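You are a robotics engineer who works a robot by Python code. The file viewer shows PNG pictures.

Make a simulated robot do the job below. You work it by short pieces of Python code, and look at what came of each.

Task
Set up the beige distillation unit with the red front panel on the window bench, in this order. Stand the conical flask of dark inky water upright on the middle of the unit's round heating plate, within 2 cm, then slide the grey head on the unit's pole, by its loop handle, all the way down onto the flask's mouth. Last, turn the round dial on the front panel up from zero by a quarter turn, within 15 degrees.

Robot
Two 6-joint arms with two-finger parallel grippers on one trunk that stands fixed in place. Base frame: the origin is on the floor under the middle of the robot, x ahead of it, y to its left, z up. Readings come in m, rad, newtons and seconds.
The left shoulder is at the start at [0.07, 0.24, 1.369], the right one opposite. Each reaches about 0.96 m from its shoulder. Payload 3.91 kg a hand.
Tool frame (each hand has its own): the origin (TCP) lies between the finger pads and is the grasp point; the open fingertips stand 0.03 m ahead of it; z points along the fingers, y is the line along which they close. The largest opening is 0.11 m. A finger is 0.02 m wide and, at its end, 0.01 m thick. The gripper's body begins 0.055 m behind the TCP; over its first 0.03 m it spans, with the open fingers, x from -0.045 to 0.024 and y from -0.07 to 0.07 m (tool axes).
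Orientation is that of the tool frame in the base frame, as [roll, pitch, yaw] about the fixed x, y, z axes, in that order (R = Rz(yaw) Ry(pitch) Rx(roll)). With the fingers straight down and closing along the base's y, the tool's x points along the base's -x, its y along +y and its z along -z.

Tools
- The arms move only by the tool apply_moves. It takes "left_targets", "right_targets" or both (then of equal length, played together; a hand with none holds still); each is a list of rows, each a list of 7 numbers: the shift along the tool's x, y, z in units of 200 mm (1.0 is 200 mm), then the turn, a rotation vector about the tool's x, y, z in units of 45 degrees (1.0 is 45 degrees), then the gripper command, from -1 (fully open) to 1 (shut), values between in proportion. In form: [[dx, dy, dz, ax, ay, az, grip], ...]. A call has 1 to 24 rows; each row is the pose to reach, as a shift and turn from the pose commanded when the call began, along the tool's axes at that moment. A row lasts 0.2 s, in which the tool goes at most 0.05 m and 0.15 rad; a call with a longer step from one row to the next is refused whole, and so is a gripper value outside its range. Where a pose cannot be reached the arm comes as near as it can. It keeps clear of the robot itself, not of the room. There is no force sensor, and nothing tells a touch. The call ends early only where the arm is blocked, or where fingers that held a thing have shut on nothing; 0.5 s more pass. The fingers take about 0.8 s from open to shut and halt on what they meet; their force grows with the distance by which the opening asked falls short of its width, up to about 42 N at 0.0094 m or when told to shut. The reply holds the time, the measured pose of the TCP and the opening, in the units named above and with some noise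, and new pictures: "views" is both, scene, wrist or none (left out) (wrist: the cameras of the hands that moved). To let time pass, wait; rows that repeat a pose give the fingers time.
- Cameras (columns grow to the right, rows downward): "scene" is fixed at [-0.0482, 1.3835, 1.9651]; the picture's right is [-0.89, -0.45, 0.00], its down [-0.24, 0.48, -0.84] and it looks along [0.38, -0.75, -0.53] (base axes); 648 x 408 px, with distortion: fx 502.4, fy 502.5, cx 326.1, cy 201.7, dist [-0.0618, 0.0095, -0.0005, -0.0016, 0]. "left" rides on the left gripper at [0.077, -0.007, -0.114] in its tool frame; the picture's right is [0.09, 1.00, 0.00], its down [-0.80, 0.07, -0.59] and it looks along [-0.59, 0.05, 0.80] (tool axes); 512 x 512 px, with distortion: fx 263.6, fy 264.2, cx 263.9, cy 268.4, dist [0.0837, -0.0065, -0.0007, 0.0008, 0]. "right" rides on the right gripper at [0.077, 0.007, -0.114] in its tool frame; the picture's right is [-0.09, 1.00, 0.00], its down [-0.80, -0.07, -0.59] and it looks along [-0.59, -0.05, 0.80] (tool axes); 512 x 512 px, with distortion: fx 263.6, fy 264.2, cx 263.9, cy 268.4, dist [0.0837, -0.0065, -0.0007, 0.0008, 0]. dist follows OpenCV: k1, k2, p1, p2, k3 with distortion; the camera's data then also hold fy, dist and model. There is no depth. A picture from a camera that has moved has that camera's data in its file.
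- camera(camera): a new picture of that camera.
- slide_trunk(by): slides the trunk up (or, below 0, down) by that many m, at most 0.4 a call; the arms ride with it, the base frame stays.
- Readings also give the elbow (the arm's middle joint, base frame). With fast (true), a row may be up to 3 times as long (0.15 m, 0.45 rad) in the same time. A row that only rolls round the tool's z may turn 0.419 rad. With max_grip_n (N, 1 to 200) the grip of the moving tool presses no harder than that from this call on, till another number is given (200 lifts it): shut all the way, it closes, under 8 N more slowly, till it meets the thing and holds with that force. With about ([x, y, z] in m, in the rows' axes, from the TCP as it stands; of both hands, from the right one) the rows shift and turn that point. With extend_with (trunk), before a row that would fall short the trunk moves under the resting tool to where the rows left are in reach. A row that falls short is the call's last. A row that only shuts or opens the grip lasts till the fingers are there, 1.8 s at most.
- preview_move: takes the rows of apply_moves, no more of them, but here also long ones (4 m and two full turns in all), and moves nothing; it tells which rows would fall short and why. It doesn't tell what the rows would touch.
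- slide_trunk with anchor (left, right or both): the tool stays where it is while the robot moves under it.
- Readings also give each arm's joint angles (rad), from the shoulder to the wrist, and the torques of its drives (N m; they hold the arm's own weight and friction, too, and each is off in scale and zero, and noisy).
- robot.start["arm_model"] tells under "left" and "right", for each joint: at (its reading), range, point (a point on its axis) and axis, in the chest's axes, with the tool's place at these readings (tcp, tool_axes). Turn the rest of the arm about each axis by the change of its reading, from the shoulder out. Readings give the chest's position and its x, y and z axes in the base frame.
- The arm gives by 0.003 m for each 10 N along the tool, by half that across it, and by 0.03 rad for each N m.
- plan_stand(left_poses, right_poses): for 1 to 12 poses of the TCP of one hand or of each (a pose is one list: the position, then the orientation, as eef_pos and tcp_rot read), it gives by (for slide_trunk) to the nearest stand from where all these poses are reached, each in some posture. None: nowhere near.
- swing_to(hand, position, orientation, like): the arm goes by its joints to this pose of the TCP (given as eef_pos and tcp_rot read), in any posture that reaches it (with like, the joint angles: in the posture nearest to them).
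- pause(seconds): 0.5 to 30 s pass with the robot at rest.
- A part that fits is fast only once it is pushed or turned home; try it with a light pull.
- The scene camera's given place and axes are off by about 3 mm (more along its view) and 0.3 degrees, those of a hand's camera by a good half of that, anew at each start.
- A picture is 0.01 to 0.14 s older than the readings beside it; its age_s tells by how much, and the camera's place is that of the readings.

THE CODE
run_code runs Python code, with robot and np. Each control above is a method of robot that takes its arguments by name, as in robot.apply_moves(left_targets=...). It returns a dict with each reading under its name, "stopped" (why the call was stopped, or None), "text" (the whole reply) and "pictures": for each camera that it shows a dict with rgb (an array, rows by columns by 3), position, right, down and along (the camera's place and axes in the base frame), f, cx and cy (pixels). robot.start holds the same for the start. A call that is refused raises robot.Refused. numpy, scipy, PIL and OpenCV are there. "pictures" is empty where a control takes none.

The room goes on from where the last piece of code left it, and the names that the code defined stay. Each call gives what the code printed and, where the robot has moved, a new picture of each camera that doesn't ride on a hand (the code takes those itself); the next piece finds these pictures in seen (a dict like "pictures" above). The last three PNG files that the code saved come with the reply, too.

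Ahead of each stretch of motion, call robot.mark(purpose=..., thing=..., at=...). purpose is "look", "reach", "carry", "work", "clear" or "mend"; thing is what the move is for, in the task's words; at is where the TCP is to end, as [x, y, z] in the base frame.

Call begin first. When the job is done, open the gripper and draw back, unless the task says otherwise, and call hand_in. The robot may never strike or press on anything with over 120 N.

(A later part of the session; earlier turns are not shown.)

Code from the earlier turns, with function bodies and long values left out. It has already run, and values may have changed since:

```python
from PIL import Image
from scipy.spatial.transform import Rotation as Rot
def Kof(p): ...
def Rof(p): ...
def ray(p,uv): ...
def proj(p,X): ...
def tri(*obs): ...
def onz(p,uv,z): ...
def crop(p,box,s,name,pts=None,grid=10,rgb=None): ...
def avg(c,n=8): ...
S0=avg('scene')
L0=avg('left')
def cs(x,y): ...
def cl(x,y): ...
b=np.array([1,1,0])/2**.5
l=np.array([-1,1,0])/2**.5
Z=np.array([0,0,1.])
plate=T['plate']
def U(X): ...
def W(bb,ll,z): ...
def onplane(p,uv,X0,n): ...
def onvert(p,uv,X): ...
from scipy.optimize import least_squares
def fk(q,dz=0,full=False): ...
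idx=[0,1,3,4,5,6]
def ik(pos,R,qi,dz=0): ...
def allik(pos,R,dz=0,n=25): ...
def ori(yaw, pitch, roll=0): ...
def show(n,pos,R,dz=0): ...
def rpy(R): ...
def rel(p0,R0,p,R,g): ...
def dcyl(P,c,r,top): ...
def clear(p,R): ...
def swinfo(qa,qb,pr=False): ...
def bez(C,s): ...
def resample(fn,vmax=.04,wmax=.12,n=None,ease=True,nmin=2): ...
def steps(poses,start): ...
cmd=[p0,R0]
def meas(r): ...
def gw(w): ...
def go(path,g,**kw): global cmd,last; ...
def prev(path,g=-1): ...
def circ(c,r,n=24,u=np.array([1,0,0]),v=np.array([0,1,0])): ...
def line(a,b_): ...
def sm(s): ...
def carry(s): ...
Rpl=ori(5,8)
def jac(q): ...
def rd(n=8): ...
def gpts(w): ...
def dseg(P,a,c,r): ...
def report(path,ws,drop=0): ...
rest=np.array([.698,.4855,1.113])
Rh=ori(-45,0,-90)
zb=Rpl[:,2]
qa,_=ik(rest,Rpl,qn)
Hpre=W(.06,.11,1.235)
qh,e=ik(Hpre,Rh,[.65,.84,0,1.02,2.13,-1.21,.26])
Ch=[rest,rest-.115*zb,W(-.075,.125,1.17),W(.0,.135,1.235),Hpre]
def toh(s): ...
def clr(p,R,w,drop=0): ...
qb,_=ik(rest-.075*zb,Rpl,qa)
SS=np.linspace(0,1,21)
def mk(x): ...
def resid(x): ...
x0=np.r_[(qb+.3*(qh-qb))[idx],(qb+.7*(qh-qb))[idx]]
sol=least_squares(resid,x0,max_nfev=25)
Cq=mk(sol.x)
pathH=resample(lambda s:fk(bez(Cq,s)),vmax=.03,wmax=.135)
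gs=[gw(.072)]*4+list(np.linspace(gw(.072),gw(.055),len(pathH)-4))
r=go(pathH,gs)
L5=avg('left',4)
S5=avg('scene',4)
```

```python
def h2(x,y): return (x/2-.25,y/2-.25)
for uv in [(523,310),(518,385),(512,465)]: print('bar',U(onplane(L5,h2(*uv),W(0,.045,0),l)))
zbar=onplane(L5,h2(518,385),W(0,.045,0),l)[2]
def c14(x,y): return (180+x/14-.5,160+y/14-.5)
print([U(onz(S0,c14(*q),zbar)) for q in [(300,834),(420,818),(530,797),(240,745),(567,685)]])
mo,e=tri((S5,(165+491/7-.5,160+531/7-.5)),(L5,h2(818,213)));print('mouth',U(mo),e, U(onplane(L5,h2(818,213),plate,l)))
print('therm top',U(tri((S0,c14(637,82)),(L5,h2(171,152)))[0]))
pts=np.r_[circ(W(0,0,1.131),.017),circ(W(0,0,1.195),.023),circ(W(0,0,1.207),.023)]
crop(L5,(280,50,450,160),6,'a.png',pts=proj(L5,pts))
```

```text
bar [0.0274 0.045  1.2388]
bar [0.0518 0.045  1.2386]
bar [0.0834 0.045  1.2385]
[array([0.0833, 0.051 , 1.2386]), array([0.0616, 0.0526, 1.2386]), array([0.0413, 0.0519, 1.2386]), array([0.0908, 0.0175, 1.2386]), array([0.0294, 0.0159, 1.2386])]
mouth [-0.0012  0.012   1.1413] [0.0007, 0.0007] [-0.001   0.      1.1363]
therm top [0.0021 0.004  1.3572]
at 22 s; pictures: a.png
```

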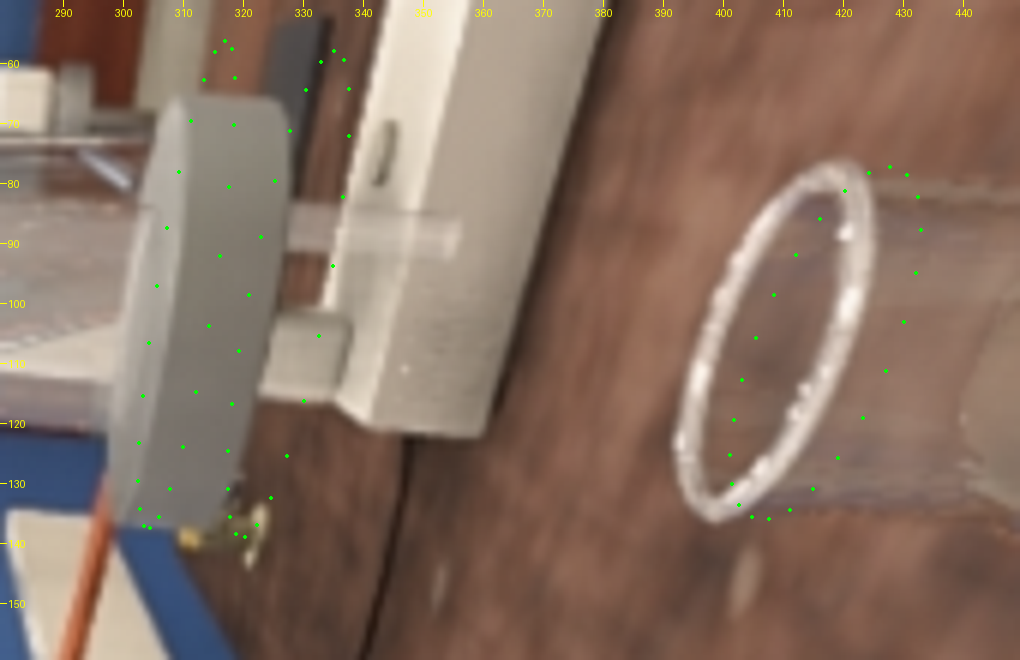

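```python
Hg=W(.061,.057,1.2385)
path=resample(line(cmd,(Hg,Rh)),vmax=.02)
gs=list(np.linspace(gw(.055),gw(.035),len(path)+1)[1:])
r=go(path+[path[-1]],gs+[1],max_grip_n=30)
tq0=np.array(r['left_joint torques'])
L6=avg('left',4);Image.fromarray(L6['rgb']).resize((1024,1024),Image.LANCZOS).save('a.png')
pts=np.r_[circ(W(-.001,0,1.1363),.0165),circ(W(0.001,0,1.2015),.021),circ(W(0.001,0,1.2115),.021)]
crop(L5,(280,50,450,160),6,'b.png',pts=proj(L5,pts))
crop(L6,(280,30,512,180),5,'c.png',pts=proj(L6,pts))
```

```text
time_s: 25.3
left_eef_pos: [0.7002, 0.5699, 1.2392]
left_tcp_rot: [-1.573, -0.002, -2.355]
left_gripper_width: 0.0095
left_joint angles: [0.635, 0.864, 0.0, 1.042, 2.155, -1.204, 0.269]
left_joint torques: [16.66, 17.64, 1.83, 8.85, 1.35, 0.03, 0.73]
left_elbow: [0.2437, 0.5529, 1.1685]
right_eef_pos: [0.3542, -0.5289, 1.4409]
right_tcp_rot: [-3.141, -0.002, -3.141]
right_gripper_width: 0.1099
right_joint angles: [0.456, 1.941, 0.0, 1.906, 2.065, -1.883, 0.328]
right_joint torques: [7.43, 17.15, -2.11, -3.63, 0.09, -0.16, 0.01]
right_elbow: [0.0237, -0.6199, 1.5115]
left joints allow a turn about the tool's z of: [3.142, -2.618]
trunk travel left (down, up): [-0.864, 0.076]
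chest position: [0.0025, -0.0002, 1.3692]
chest axes: [[1.0, 0.0001, -0.0026], [-0.0001, 1.0, -0.0005], [0.0026, 0.0005, 1.0]]
stopped None err [-0.0006  0.0011  0.0007] [0.0001 0.003  0.0012]
at 25 s; pictures: scene, a.png, b.png, c.png
```

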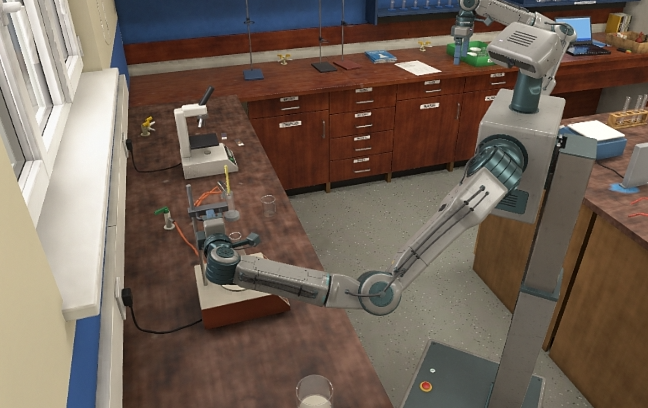

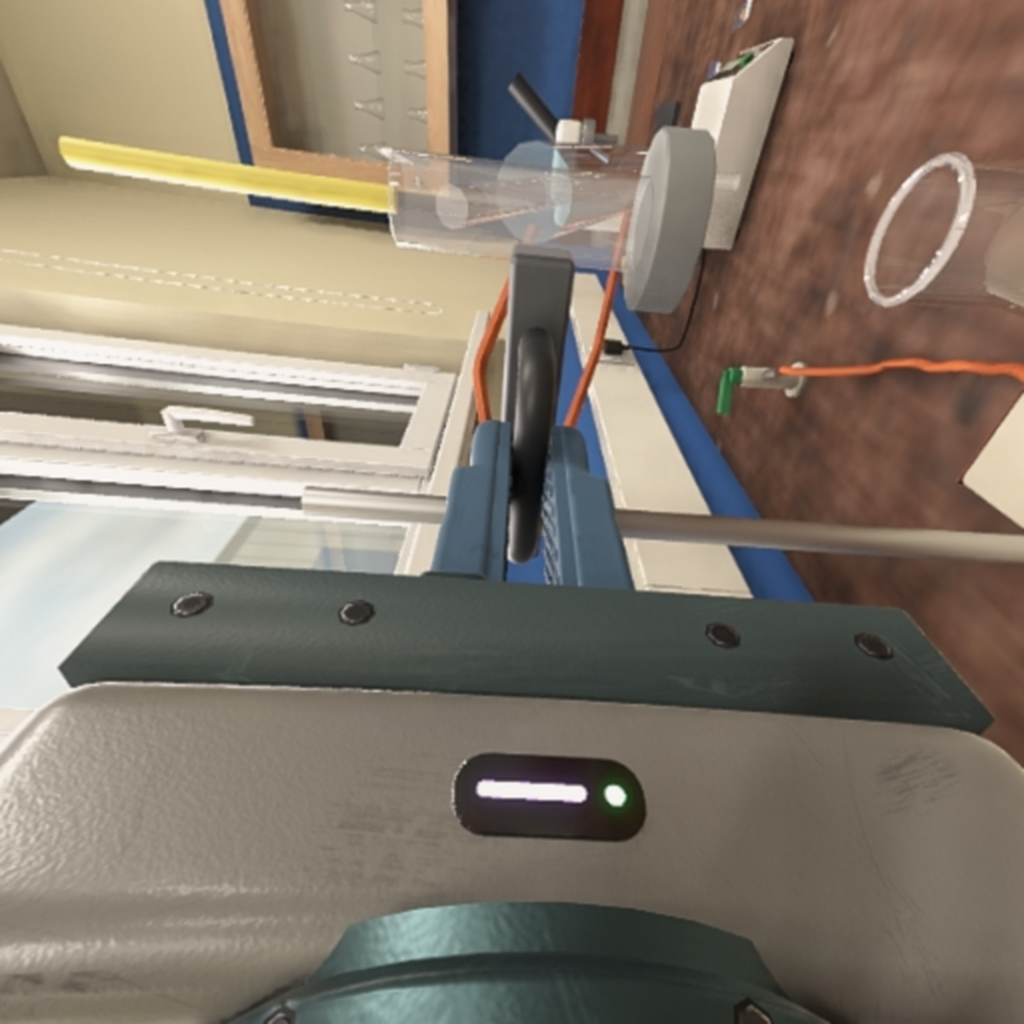

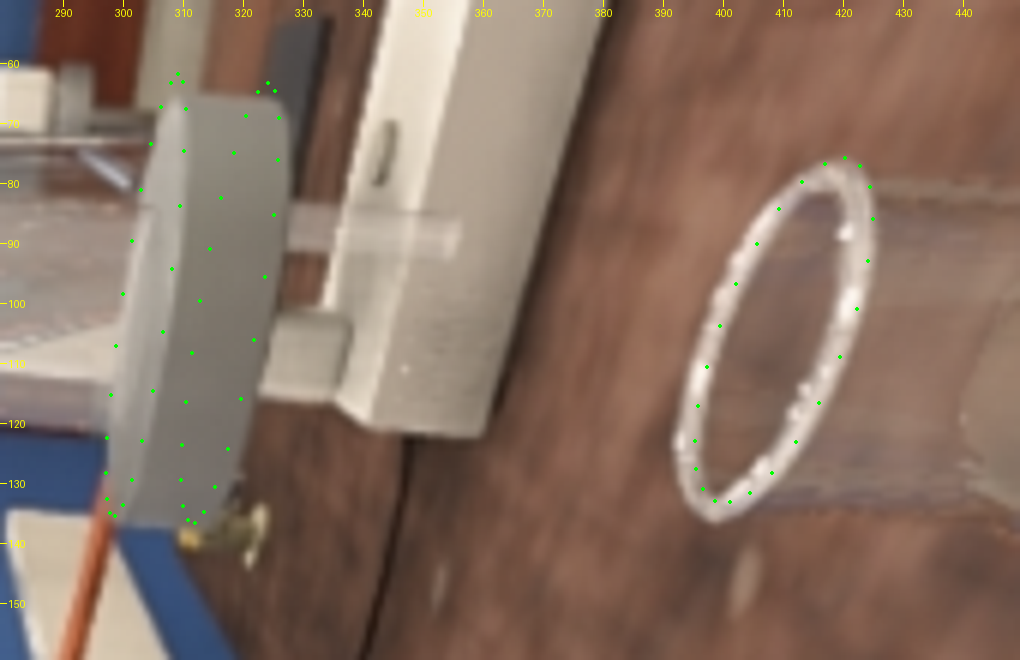

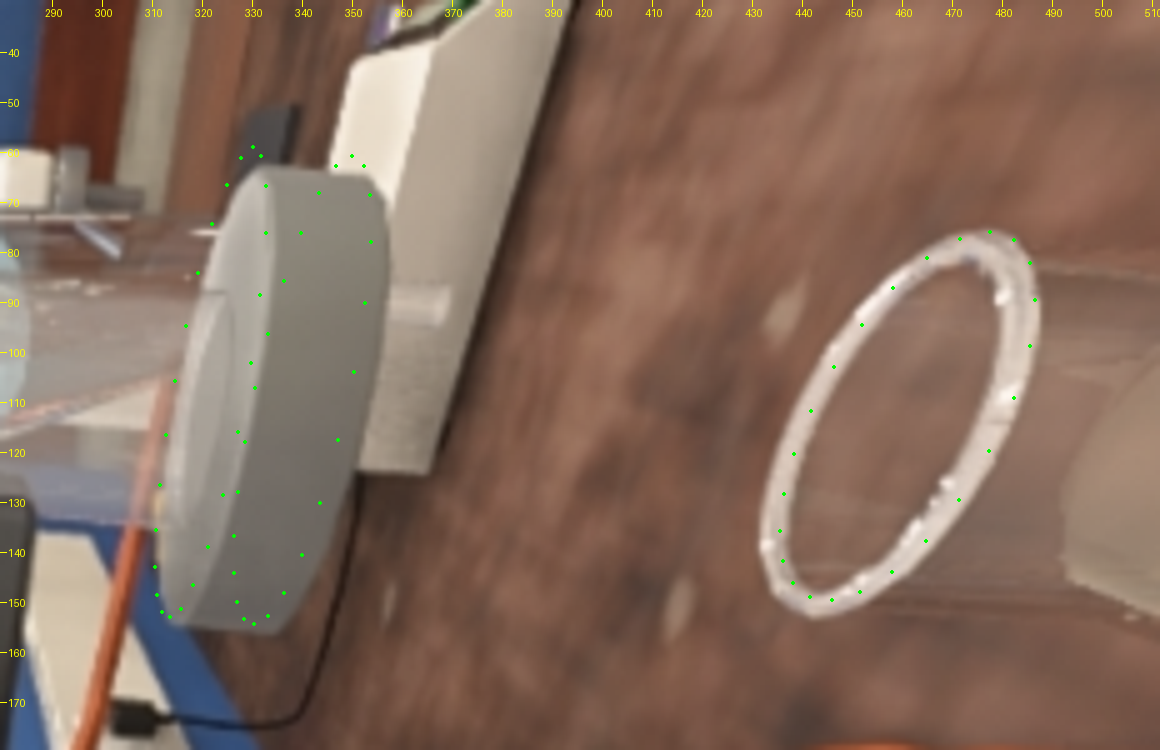

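```python
def force(r,t0):
    q=np.array(r['left_joint angles']);J=jac(q);dt=(np.array(r['left_joint torques'])-t0)[idx]
    f=np.linalg.lstsq(J[:3].T,dt,rcond=None)[0];print('force by hand',f,'resid',dt-J[:3].T@f)
Hd=Hg-[0,0,.064]
robot.mark(purpose='work',thing='grey head by its loop handle',at=Hd.tolist())
path=resample(line(cmd,(Hd,Rh)),vmax=.009)
r=go(path,1);force(r,tq0)
L7=avg('left',4);Image.fromarray(L7['rgb']).resize((1024,1024),Image.LANCZOS).save('a.png')
crop(L7,(280,40,420,180),7,'b.png')
```

```text
time_s: 27.6
left_eef_pos: [0.7016, 0.5692, 1.1768]
left_tcp_rot: [-1.568, 0.0, -2.356]
left_gripper_width: 0.0095
left_joint angles: [0.599, 0.817, 0.0, 0.946, 2.182, -1.232, 0.131]
left_joint torques: [14.12, 17.07, 1.91, 7.68, 0.58, 0.02, 0.69]
left_elbow: [0.2483, 0.5394, 1.149]
right_eef_pos: [0.3536, -0.5289, 1.4389]
right_tcp_rot: [-3.141, -0.002, -3.141]
right_gripper_width: 0.1099
right_joint angles: [0.454, 1.943, 0.0, 1.906, 2.066, -1.881, 0.328]
right_joint torques: [6.87, 18.34, -2.33, -3.93, 0.11, -0.02, -0.03]
right_elbow: [0.0237, -0.6199, 1.5115]
left joints allow a turn about the tool's z of: [3.142, -2.793]
trunk travel left (down, up): [-0.864, 0.076]
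chest position: [0.0032, 0.0001, 1.368]
chest axes: [[1.0, -0.0001, -0.002], [0.0001, 1.0, 0.0002], [0.002, -0.0002, 1.0]]
stopped None err [0.0008 0.0004 0.0023] [-0.002  -0.002   0.0002]
force by hand [-0.859   0.4523 -3.6815] resid [-0.0643  0.0422  0.1466 -0.1236  0.1371 -0.0401]
at 28 s; pictures: scene, a.png, b.png
```

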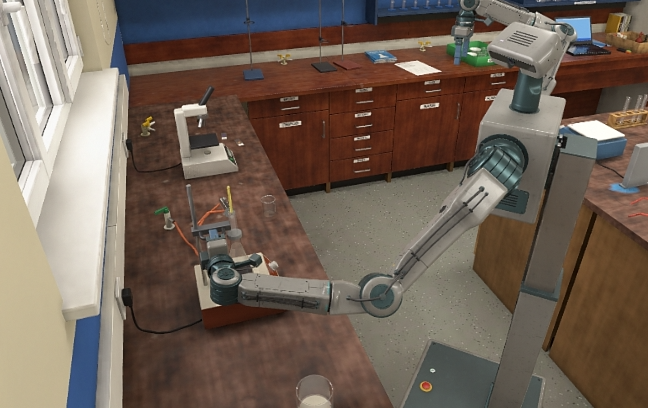

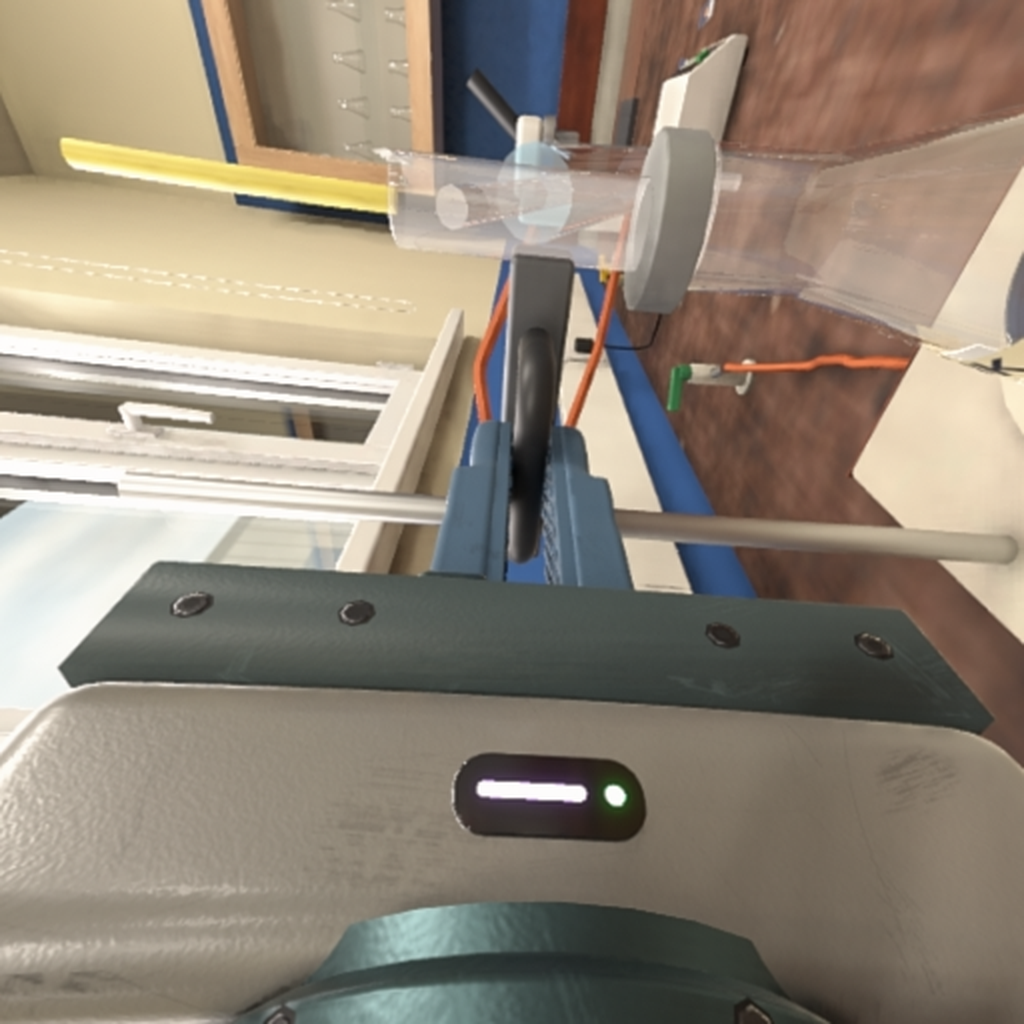

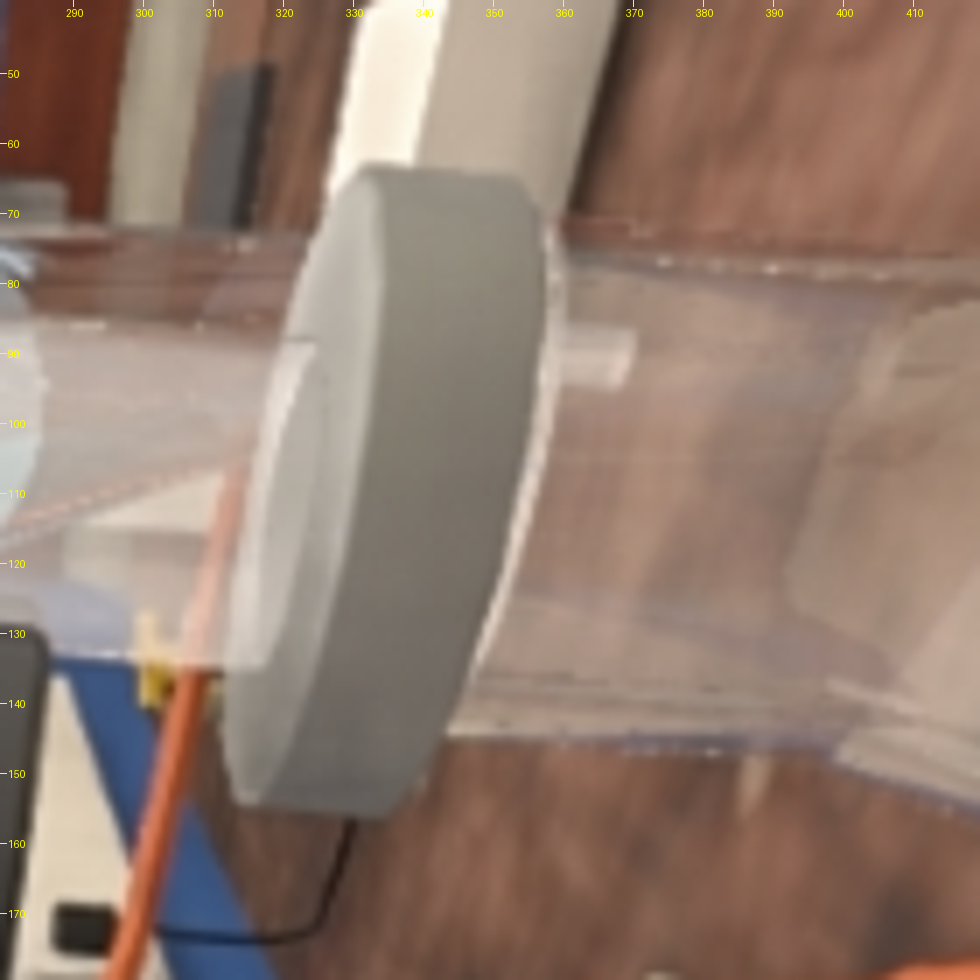

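```python
Hd2=Hd-[0,0,.005]
robot.mark(purpose='work',thing='grey head by its loop handle',at=Hd2.tolist())
r=go([(Hd-[0,0,.0025],Rh),(Hd2,Rh)],1);force(r,tq0)
L8=avg('left',4)
print(L7['position'],L8['position'])
crop(L8,(280,40,420,180),7,'b.png')
```

```text
time_s: 28.3
left_eef_pos: [0.7016, 0.5692, 1.1764]
left_tcp_rot: [-1.567, -0.001, -2.357]
left_gripper_width: 0.0095
left_joint angles: [0.602, 0.813, 0.0, 0.939, 2.18, -1.234, 0.127]
left_joint torques: [9.46, 13.06, 1.96, 5.68, -0.83, -1.1, 0.59]
left_elbow: [0.2454, 0.5378, 1.1471]
right_eef_pos: [0.3516, -0.5301, 1.4393]
right_tcp_rot: [-3.141, -0.002, -3.141]
right_gripper_width: 0.1099
right_joint angles: [0.454, 1.941, 0.0, 1.906, 2.065, -1.881, 0.328]
right_joint torques: [6.55, 17.11, -2.09, -3.7, -0.02, -0.15, 0.01]
right_elbow: [0.0237, -0.6199, 1.5115]
left joints allow a turn about the tool's z of: [3.142, -2.793]
trunk travel left (down, up): [-0.864, 0.076]
chest position: [0.001, -0.0014, 1.3678]
chest axes: [[1.0, 0.0001, -0.0011], [-0.0001, 1.0, 0.0005], [0.0011, -0.0005, 1.0]]
stopped None err [0.0008 0.0004 0.0069] [-0.0034 -0.002  -0.0008]
force by hand [ -0.6084  -2.9284 -11.583 ] resid [ 0.2056 -0.0402 -0.2405 -0.1758 -0.3765 -0.1403]
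[0.565  0.5966 1.1815] [0.5651 0.5974 1.1812]
at 28 s; pictures: scene, b.png
```

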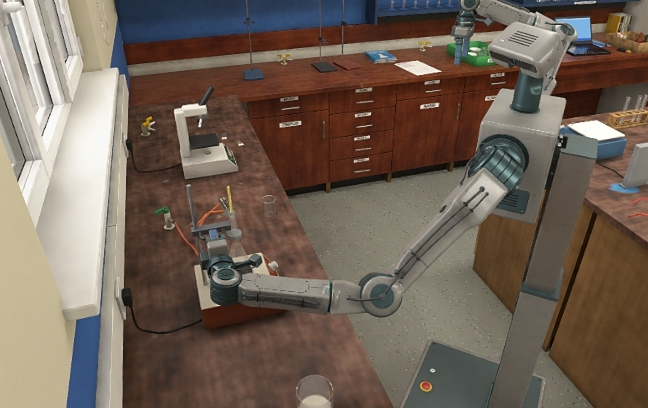

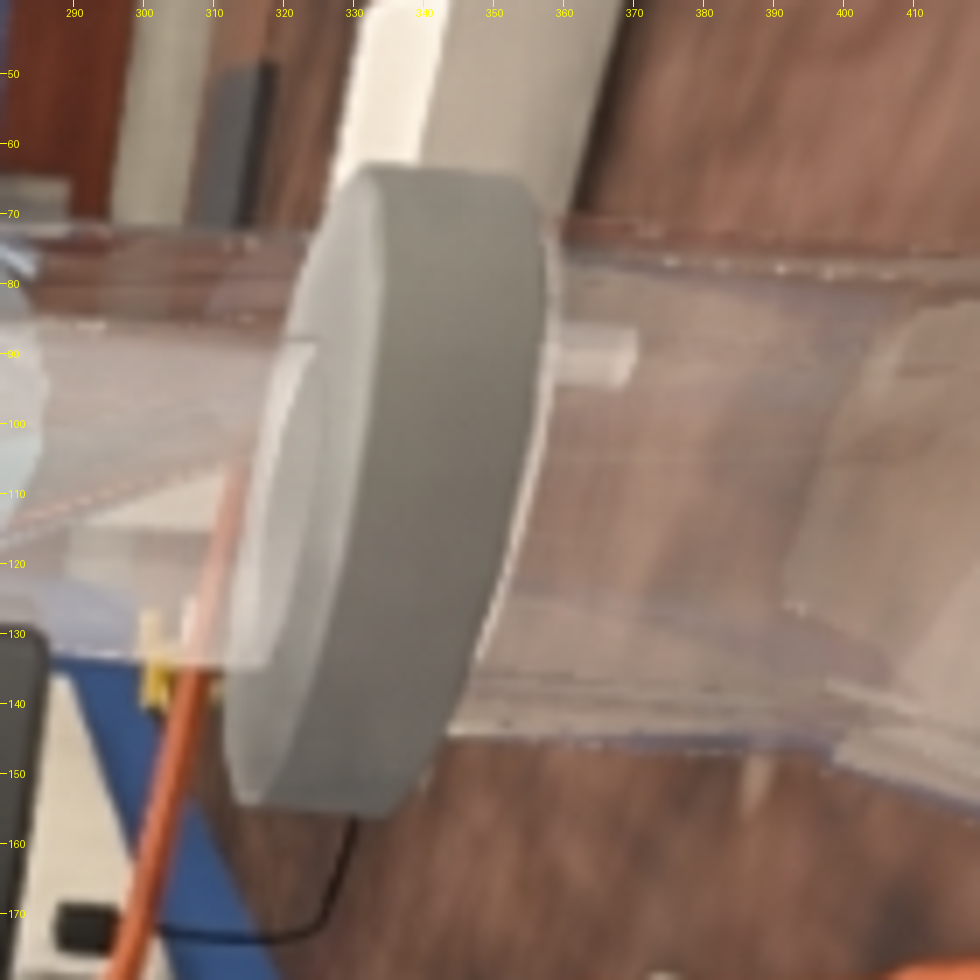

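```python
Hr=Hg-[0,0,.0635]
qa,_=ik(Hr,Rh,np.array(last['left_joint angles']))
D0=W(-.121,-.053,.963); Rd=ori(45,36,-45); Dpre=D0-.085*Rd[:,2]
qd,e=ik(Dpre,Rd,[.26,.04,0,1.63,-.62,-1.2,1.59]);print(qd,e,U(Dpre))
qb,e=ik(Hr-.06*Rh[:,2],Rh,qa);print(qb,e)
def mk(x):
    a=np.zeros(7);c=np.zeros(7);a[idx]=x[:6];c[idx]=x[6:];return [qa,qb,a,c,qd]
def resid(x):
    Q=np.array([bez(mk(x),s) for s in SS]);X=[fk(q) for q in Q]
    P=np.array([a[0] for a in X])
    dr=np.array([Rot.from_matrix(b_[1]@a[1].T).as_rotvec() for a,b_ in zip(X[:-1],X[1:])])
    pen=[max(0,min(.05,.017+max(0,s-.1)*.15)-min(clr(*a,.05,.06).values())) for s,a in zip(SS,X)]
    return np.r_[np.diff(P,axis=0).ravel(),2*np.diff(P,2,axis=0).ravel(),.12*dr.ravel(),.04*np.diff(Q,axis=0).ravel(),8*np.array(pen)]
x0=np.r_[(qb+.3*(qd-qb))[idx],(qb+.7*(qd-qb))[idx]]+np.array([-.3,0,.5,0,0,0]*2)
sol=least_squares(resid,x0,max_nfev=25)
Cq=mk(sol.x)
pathD=resample(lambda s:fk(bez(Cq,s)),vmax=.03,wmax=.13)
report(pathD,[.05]*len(pathD),.06);prev(pathD)
```

```text
[ 0.1874 -0.1064  0.      1.8773 -0.7231 -1.3238  1.4527] 1.8616281944345852e-12 [-0.1898 -0.053   1.013 ]
[ 0.5238  0.9087  0.      0.9265  2.3014 -1.2815  0.0838] 1.7392354571514268e-11
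[0.059 0.07  1.176] [ 0.59  0.84  0.95  2.18 -1.25  0.14] 0.0 {'handle': 0.016, 'cap': 0.036, 'pole': 0.042}
[0.05  0.089 1.183] [ 0.55  0.89  1.01  2.15 -1.27  0.2 ] 0.0 {'handle': 0.022, 'cap': 0.041, 'cond': 0.049}
[0.036 0.103 1.188] [ 0.51  0.95  1.1   2.08 -1.29  0.29] 0.0 {'handle': 0.036, 'cap': 0.043, 'cond': 0.052}
[0.021 0.111 1.189] [ 0.47  1.    1.19  2.01 -1.3   0.38] 0.0 {'handle': 0.038, 'cap': 0.045, 'cond': 0.052}
[0.005 0.116 1.186] [ 0.43  1.04  1.28  1.92 -1.32  0.47] 0.0 {'handle': 0.04, 'cap': 0.046, 'cond': 0.052}
[-0.01   0.119  1.18 ] [ 0.39  1.07  1.37  1.83 -1.33  0.56] 0.0 {'handle': 0.044, 'cap': 0.046, 'cond': 0.052}
[-0.026  0.12   1.172] [ 0.36  1.09  1.46  1.72 -1.34  0.65] 0.0 {'cap': 0.048, 'handle': 0.051, 'cond': 0.056}
[-0.041  0.12   1.16 ] [ 0.32  1.1   1.55  1.6  -1.35  0.75] 0.0 {'cap': 0.052, 'handle': 0.063, 'cond': 0.065}
[-0.057  0.117  1.147] [ 0.28  1.1   1.65  1.46 -1.36  0.85] 0.0 {'cap': 0.056, 'neck': 0.066, 'cond': 0.078}
[-0.072  0.111  1.131] [ 0.24  1.07  1.76  1.28 -1.36  0.96] 0.0 {'cap': 0.062, 'neck': 0.067, 'cond': 0.082}
[-0.087  0.099  1.115] [ 0.21  1.02  1.86  1.07 -1.36  1.07] 0.0 {'neck': 0.069, 'cap': 0.069, 'body': 0.075}
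[-0.101  0.082  1.101] [ 0.17  0.93  1.94  0.85 -1.35  1.17] 0.0 {'body': 0.068, 'neck': 0.069, 'cap': 0.075}
[-0.112  0.063  1.09 ] [ 0.15  0.81  2.    0.63 -1.35  1.24] 0.0 {'body': 0.064, 'neck': 0.071, 'unit': 0.071}
[-0.121  0.044  1.081] [ 0.14  0.68  2.04  0.42 -1.33  1.29] 0.0 {'body': 0.063, 'unit': 0.074, 'neck': 0.075}
[-0.13   0.025  1.07 ] [ 0.13  0.54  2.05  0.21 -1.32  1.33] 0.0 {'body': 0.065, 'unit': 0.077, 'neck': 0.082}
[-0.141  0.006  1.058] [ 0.14  0.38  2.04 -0.01 -1.31  1.36] 0.0 {'body': 0.071, 'unit': 0.081, 'neck': 0.091}
[-0.154 -0.014  1.042] [ 0.14  0.21  2.01 -0.23 -1.3   1.38] 0.0 {'unit': 0.073, 'body': 0.081, 'bench': 0.095}
[-0.17  -0.033  1.027] [ 0.16  0.05  1.96 -0.45 -1.31  1.41] 0.0 {'unit': 0.067, 'bench': 0.08, 'body': 0.098}
[-0.183 -0.047  1.017] [ 0.18 -0.06  1.91 -0.63 -1.31  1.43] 0.0 {'unit': 0.07, 'bench': 0.07, 'body': 0.112}
[-0.19  -0.053  1.013] [ 0.19 -0.11  1.88 -0.72 -1.32  1.45] 0.0 {'bench': 0.067, 'unit': 0.073, 'body': 0.119}
every row is in reach 20 (np.float64(0.028839551357540263), 0.1249842333206417)
at 28 s; pictures: scene
```

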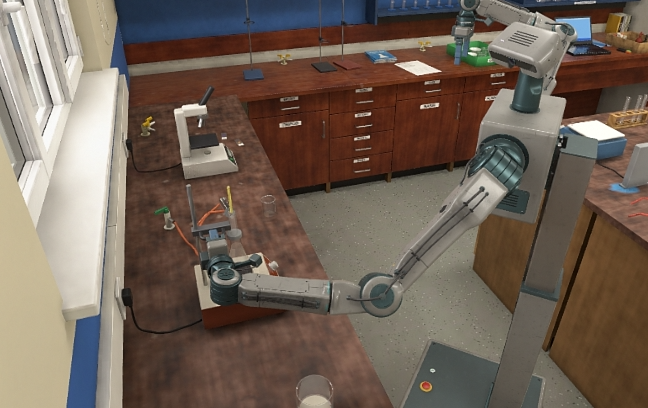

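```python
robot.mark(purpose='clear',thing='loop handle of the grey head',at=Hr.tolist())
r=go([(Hr,Rh)]*2,[1,gw(.05)])
assert r['left_gripper_width']>.04 and not r['stopped']
robot.mark(purpose='reach',thing='round dial on the front panel',at=(D0-.014*Rd[:,2]).tolist())
r=go(pathD,gw(.05))
L9=avg('left',6);Image.fromarray(L9['rgb']).resize((1024,1024),Image.LANCZOS).save('a.png')
S9=avg('scene',4);crop(S9,(175,170,325,320),7,'b.png')
```

```text
time_s: 29.4
left_eef_pos: [0.6996, 0.5689, 1.1758]
left_tcp_rot: [-1.567, -0.001, -2.357]
left_gripper_width: 0.0493
left_joint angles: [0.592, 0.819, 0.0, 0.951, 2.187, -1.229, 0.129]
left_joint torques: [16.62, 17.42, 1.84, 8.12, 1.07, 0.04, 0.67]
left_elbow: [0.2416, 0.5396, 1.1472]
right_eef_pos: [0.3527, -0.5293, 1.4394]
right_tcp_rot: [-3.141, -0.002, -3.141]
right_gripper_width: 0.1099
right_joint angles: [0.454, 1.941, 0.0, 1.906, 2.065, -1.883, 0.328]
right_joint torques: [6.82, 18.08, -1.99, -3.55, 0.11, -0.03, -0.03]
right_elbow: [0.0237, -0.6199, 1.5115]
left joints allow a turn about the tool's z of: [3.142, -2.793]
trunk travel left (down, up): [-0.864, 0.076]
chest position: [0.004, 0.0003, 1.3677]
chest axes: [[1.0, 0.0, -0.0021], [0.0, 1.0, 0.0001], [0.0021, -0.0001, 1.0]]
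stopped None err [-0.0012  0.0001  0.0008] [-0.0034 -0.002  -0.0008]
time_s: 34.6
left_eef_pos: [0.6009, 0.3121, 1.0133]
left_tcp_rot: [-2.371, 0.604, -1.322]
left_gripper_width: 0.0493
left_joint angles: [0.187, -0.105, 0.0, 1.887, -0.712, -1.33, 1.447]
left_joint torques: [11.66, 0.35, 1.86, 9.42, -0.22, 0.66, 0.71]
left_elbow: [0.1651, 0.1979, 0.9725]
right_eef_pos: [0.3543, -0.5313, 1.4388]
right_tcp_rot: [3.14, -0.002, -3.141]
right_gripper_width: 0.1099
right_joint angles: [0.45, 1.946, 0.0, 1.908, 2.068, -1.878, 0.328]
right_joint torques: [6.76, 17.87, -2.0, -3.87, 0.17, -0.08, 0.0]
right_elbow: [0.0201, -0.6216, 1.5115]
left joints allow a turn about the tool's z of: [4.363, -1.571]
trunk travel left (down, up): [-0.864, 0.076]
chest position: [0.0028, -0.0022, 1.3677]
chest axes: [[1.0, 0.0, -0.0018], [0.0001, 1.0, 0.0015], [0.0018, -0.0015, 1.0]]
stopped None err [-0.0004 -0.0016  0.0003] [-0.0051 -0.0003 -0.0045]
at 35 s; pictures: scene, a.png, b.png
```

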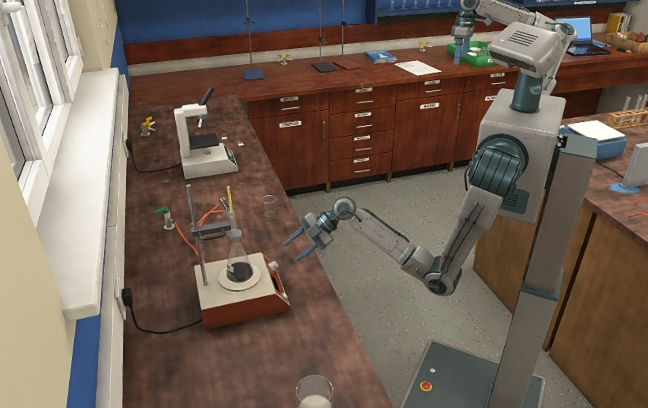

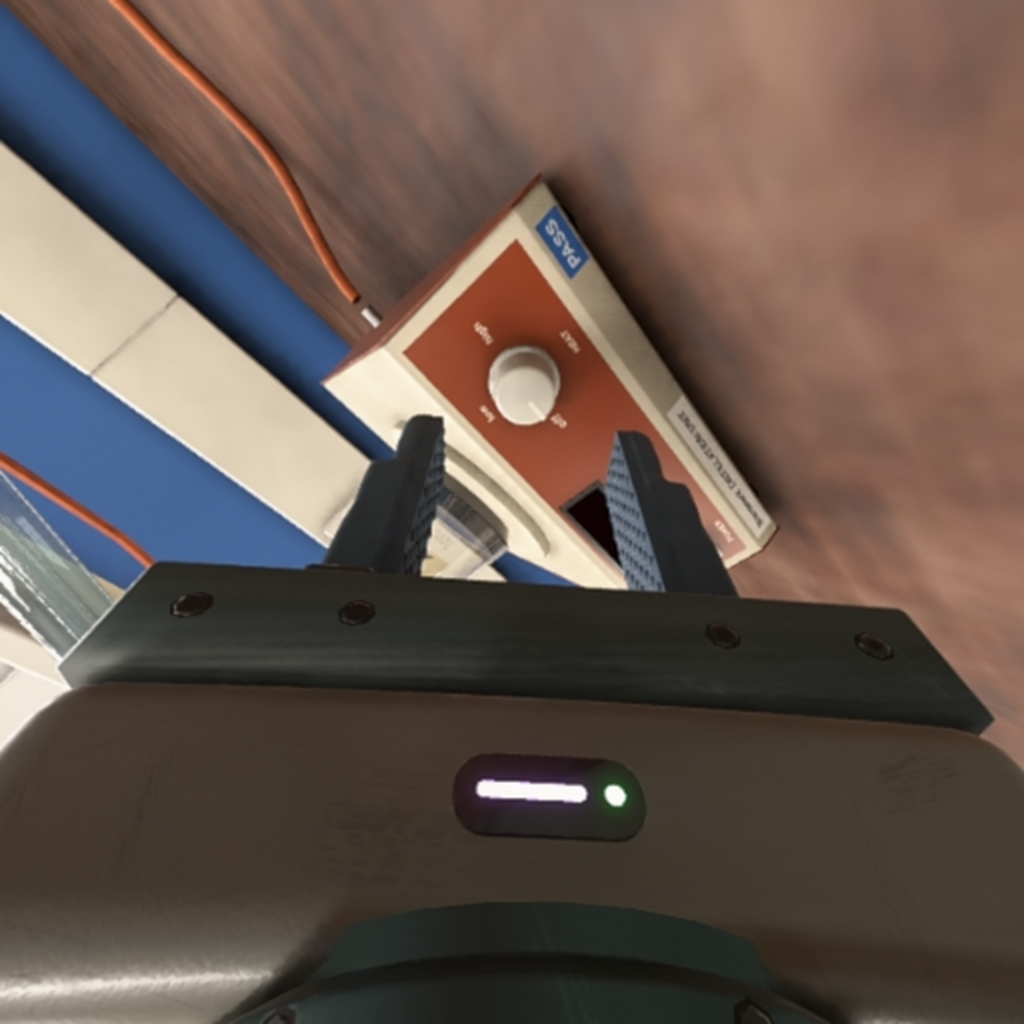

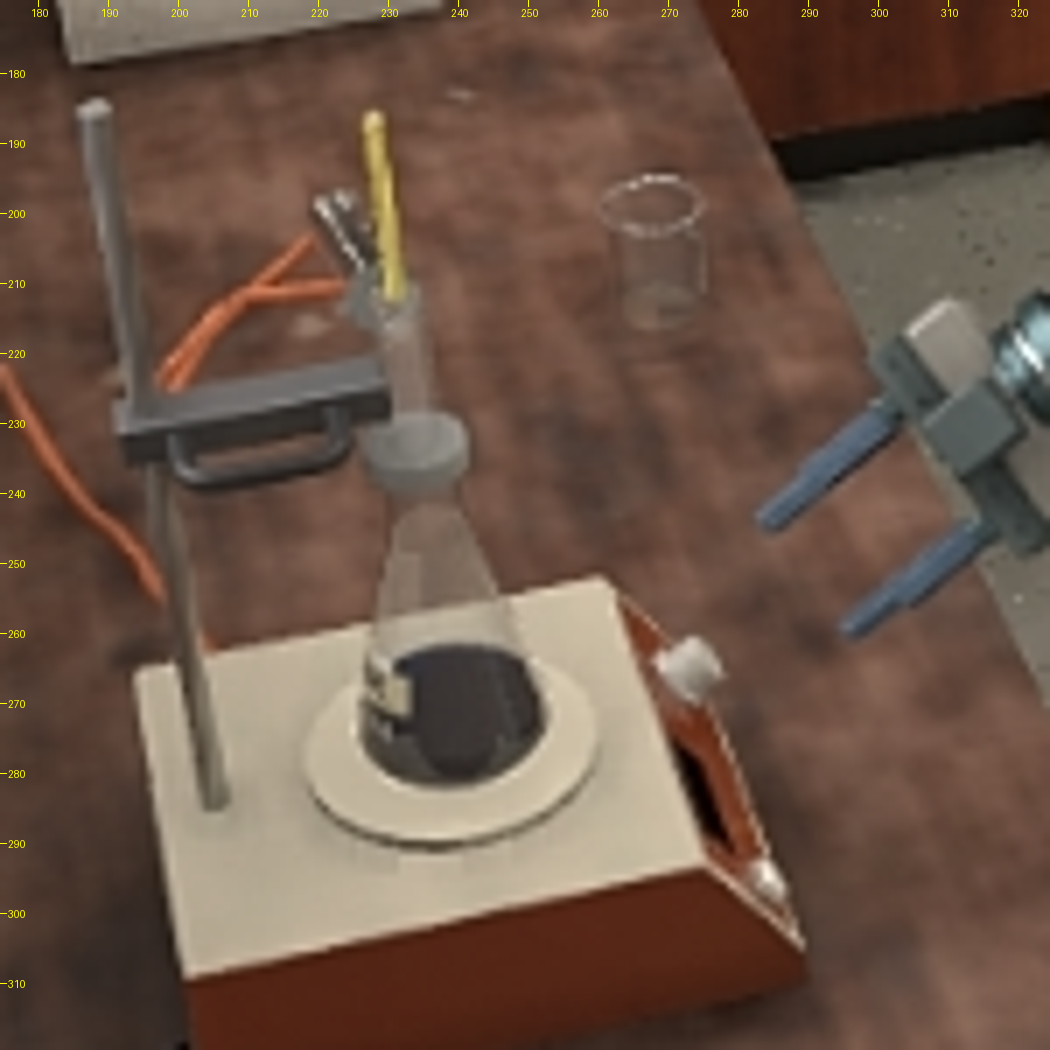

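```python
crop(L9,(185,100,305,230),8,'a.png')
def c24(x,y): return (185+x/24-.5,195+y/24-.5)
def c16(x,y): return (255+x/16-.5,245+y/16-.5)
Pn={}
for k,obs in {'FR':[(L9,h2(384,346)),(L0,cl(181,598))],'FRlow':[(L9,h2(515,208)),(L0,c24(100,470))],'redUR':[(L9,h2(402,352)),(L0,c24(297,893))],'redLR':[(L9,h2(517,239)),(L0,c24(143,485))],
  'low':[(L9,h2(487,414)),(L0,c24(515,628))],'high':[(L9,h2(483,333)),(L0,c24(303,617))],'off':[(L9,h2(559,420)),(L0,c24(607,345))],'top':[(L9,h2(524,393)),(L0,c24(328,412))],
  'topS':[(L9,h2(524,393)),(S0,c16(340,300))],'BR':[(L9,h2(323,385)),(L0,cl(545,919))],'FLlow':[(L9,h2(759,549)),(L0,cl(499,124))]}.items():
    Pn[k],e=tri(*obs);print(k,U(Pn[k]),e)
```

```text
FR [-0.0841 -0.0993  0.9805] [0.0, 0.0]
FRlow [-0.125  -0.0989  0.9225] [0.0015, 0.0015]
redUR [-0.0868 -0.0922  0.9768] [0.0012, 0.0012]
redLR [-0.1219 -0.0926  0.9277] [0.0004, 0.0004]
low [-0.092  -0.0519  0.9703] [0.0006, 0.0006]
high [-0.1043 -0.0776  0.953 ] [0.0003, 0.0003]
off [-0.104  -0.0287  0.9515] [0.0011, 0.0011]
top [-0.1201 -0.0532  0.9619] [0.0013, 0.0013]
topS [-0.1218 -0.0534  0.9618] [0.002, 0.002]
BR [ 0.124  -0.0992  0.9804] [0.0004, 0.0004]
FLlow [-0.1222  0.0981  0.9209] [0.0025, 0.0025]
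at 35 s; pictures: a.png
```

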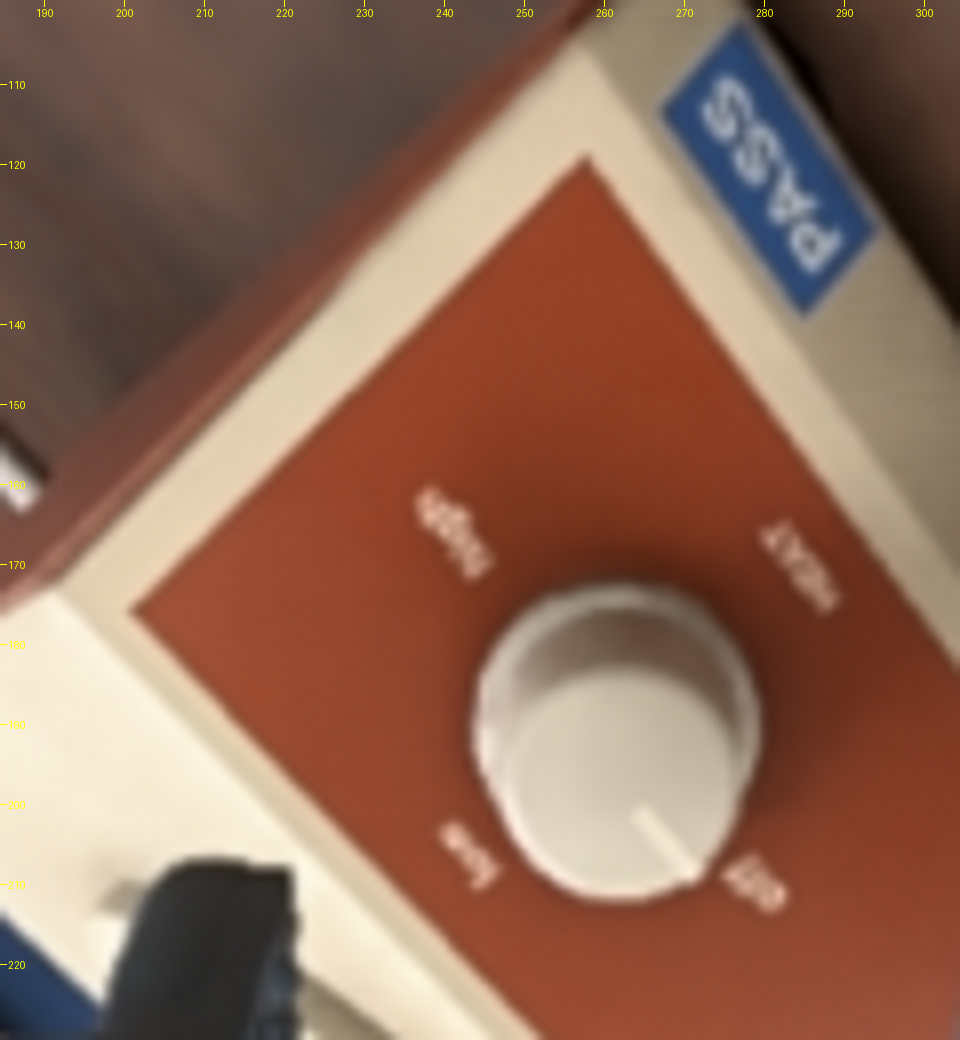

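```python
el=np.radians(35.3); n=-b*np.cos(el)+Z*np.sin(el); up=b*np.sin(el)+Z*np.cos(el)
B0=W(-.1043,-.0525,.9525)
def c8(x,y): return (185+x/8-.5,100+y/8-.5)
def fitc(p,uvs,h):
    X=np.array([onplane(p,uv,B0+h*n,n)-B0 for uv in uvs]);x=X@(-l);y=X@up
    s=np.linalg.lstsq(np.c_[2*x,2*y,np.ones(len(x))],x*x+y*y,rcond=None)[0];return np.array([s[0],s[1],np.sqrt(s[2]+s[0]**2+s[1]**2)])
sk=[c8(*q) for q in [(473,722),(510,625),(615,581),(722,622),(762,722)]]
tp=[c8(*q) for q in [(503,780),(620,667),(738,780),(620,902),(535,865),(540,697),(702,700)]]
print('skirt',fitc(L9,sk,0.0005))
for h in (.016,.018,.02,.022): print('top',h,fitc(L9,tp,h))
def ang(p,a,c,h=.019):
    d=onplane(p,c,B0+h*n,n)-onplane(p,a,B0+h*n,n); return np.degrees(np.arctan2(d@up,d@l))
print('pointer',ang(L9,c8(638,813),c8(697,880)))
# where the fingers' middle lies in the hand camera
pm,Rm=meas(last)
w=.0493
fp=[pm+Rm@np.array([x,s*w/2,.03]) for x in(-.01,.01) for s in(-1,1)]
crop(L9,(185,160,345,300),6,'a.png',pts=proj(L9,fp))
```

```text
skirt [0.0002 0.0007 0.0151]
top 0.016 [-0.0002  0.0007  0.0117]
top 0.018 [0.0004 0.0002 0.0116]
top 0.02 [ 0.001  -0.0003  0.0115]
top 0.022 [ 0.0016 -0.0008  0.0114]
pointer -0.5050064468006142
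at 35 s; pictures: a.png
```

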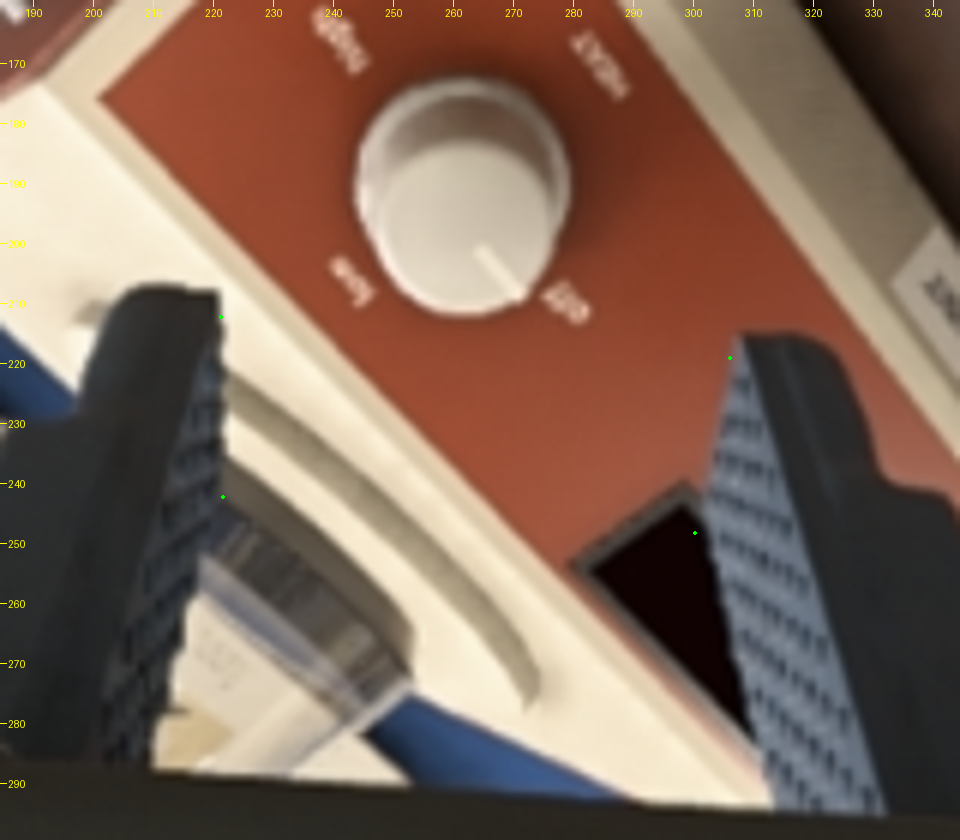

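```python
def corr(p):
    q=dict(p);q['position']=p['position']+.002*p['down']-.0004*p['right'];return q
L9c,L0c=corr(L9),corr(L0)
pl=[]
for k,obs in {'FR':[(L9c,c8(57,590)),(L0c,cl(181,598))],'FRlow':[(L9c,c8(577,42)),(L0c,c24(100,470))],'redUR':[(L9c,c8(130,610)),(L0c,c24(297,893))],'redLR':[(L9c,c8(588,155)),(L0c,c24(143,485))],
  'low':[(L9c,c8(468,856)),(L0c,c24(515,628))],'high':[(L9c,c8(453,533)),(L0c,c24(303,617))],'off':[(L9c,c8(758,884)),(L0c,c24(607,345))],'top':[(L9c,c8(620,784)),(L0c,c24(328,412))]}.items():
    X,e=tri(*obs);print(k,U(X),e,'height',round((X-B0)@n,4))
    if k!='top': pl.append((X-B0)@n)
B0=B0+np.mean(pl)*n
c=fitc(L9c,sk,.0005);print(c)
for h in (.016,.018,.02): print('top',h,fitc(L9c,tp,h))
B0=B0-c[0]*l+c[1]*up;print(U(B0))
```

```text
FR [-0.0838 -0.0988  0.983 ] [0.0009, 0.0009] height 0.0008
FRlow [-0.1246 -0.0985  0.9254] [0.0007, 0.0007] height 0.0009
redUR [-0.0863 -0.092   0.979 ] [0.0003, 0.0003] height 0.0006
redLR [-0.1215 -0.0926  0.9297] [0.0005, 0.0005] height 0.0009
low [-0.0917 -0.0518  0.9724] [0.0003, 0.0003] height 0.0012
high [-0.104  -0.0774  0.9551] [0.0006, 0.0006] height 0.0012
off [-0.1039 -0.0284  0.9539] [0.0001, 0.0001] height 0.0005
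top [-0.12   -0.0525  0.9649] [0.0001, 0.0001] height 0.02
[-0.0009  0.0021  0.0151]
top 0.016 [-0.0012  0.0021  0.0117]
top 0.018 [-0.0006  0.0016  0.0116]
top 0.02 [-0.0001  0.0011  0.0115]
[-0.1038 -0.0516  0.9547]
at 35 s; pictures: none, as the robot has not moved
```

```python
Dg=B0+.036*n+np.array([.0003,.001,0])-.0003*l; Rd=ori(45,35.3,-45)
path=resample(line(cmd,(Dg,Rd)),vmax=.018)
turn=[(Dg,ori(45,35.3,a)) for a in np.linspace(-45,47,9)[1:]]
prev(path+turn)
robot.mark(purpose='reach',thing='round dial on the front panel',at=Dg.tolist())
gs=list(np.linspace(gw(.05),gw(.04),len(path)+1)[1:])
r=go(path+[path[-1]],gs+[1],max_grip_n=20)
tq0=np.array(r['left_joint torques'])
L10=avg('left',4);crop(L10,(185,160,345,300),6,'a.png')
S10=avg('scene',4);crop(S10,(245,220,325,310),10,'b.png')
```

```text
every row is in reach 14 (np.float64(0.015248754370185764), 0.20071286397934804)
time_s: 37.4
left_eef_pos: [0.6405, 0.3559, 0.9751]
left_tcp_rot: [-2.362, 0.614, -1.313]
left_gripper_width: 0.0277
left_joint angles: [0.241, 0.019, 0.0, 1.703, -0.635, -1.239, 1.557]
left_joint torques: [13.17, 2.06, 1.8, 10.2, -0.09, 0.51, 0.81]
left_elbow: [0.1869, 0.2489, 0.9771]
right_eef_pos: [0.3547, -0.5309, 1.4389]
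right_tcp_rot: [-3.141, -0.002, -3.141]
right_gripper_width: 0.1099
right_joint angles: [0.452, 1.944, 0.0, 1.906, 2.066, -1.88, 0.328]
right_joint torques: [7.35, 17.36, -1.71, -3.91, 0.05, -0.21, 0.0]
right_elbow: [0.0208, -0.6217, 1.5118]
left joints allow a turn about the tool's z of: [4.538, -1.396]
trunk travel left (down, up): [-0.864, 0.076]
chest position: [0.0032, -0.0011, 1.3679]
chest axes: [[1.0, 0.0001, -0.0022], [-0.0001, 1.0, 0.001], [0.0022, -0.001, 1.0]]
stopped None err [-0.0003  0.0004 -0.0004] [-0.0022  0.0038 -0.0007]
at 37 s; pictures: scene, a.png, b.png
```

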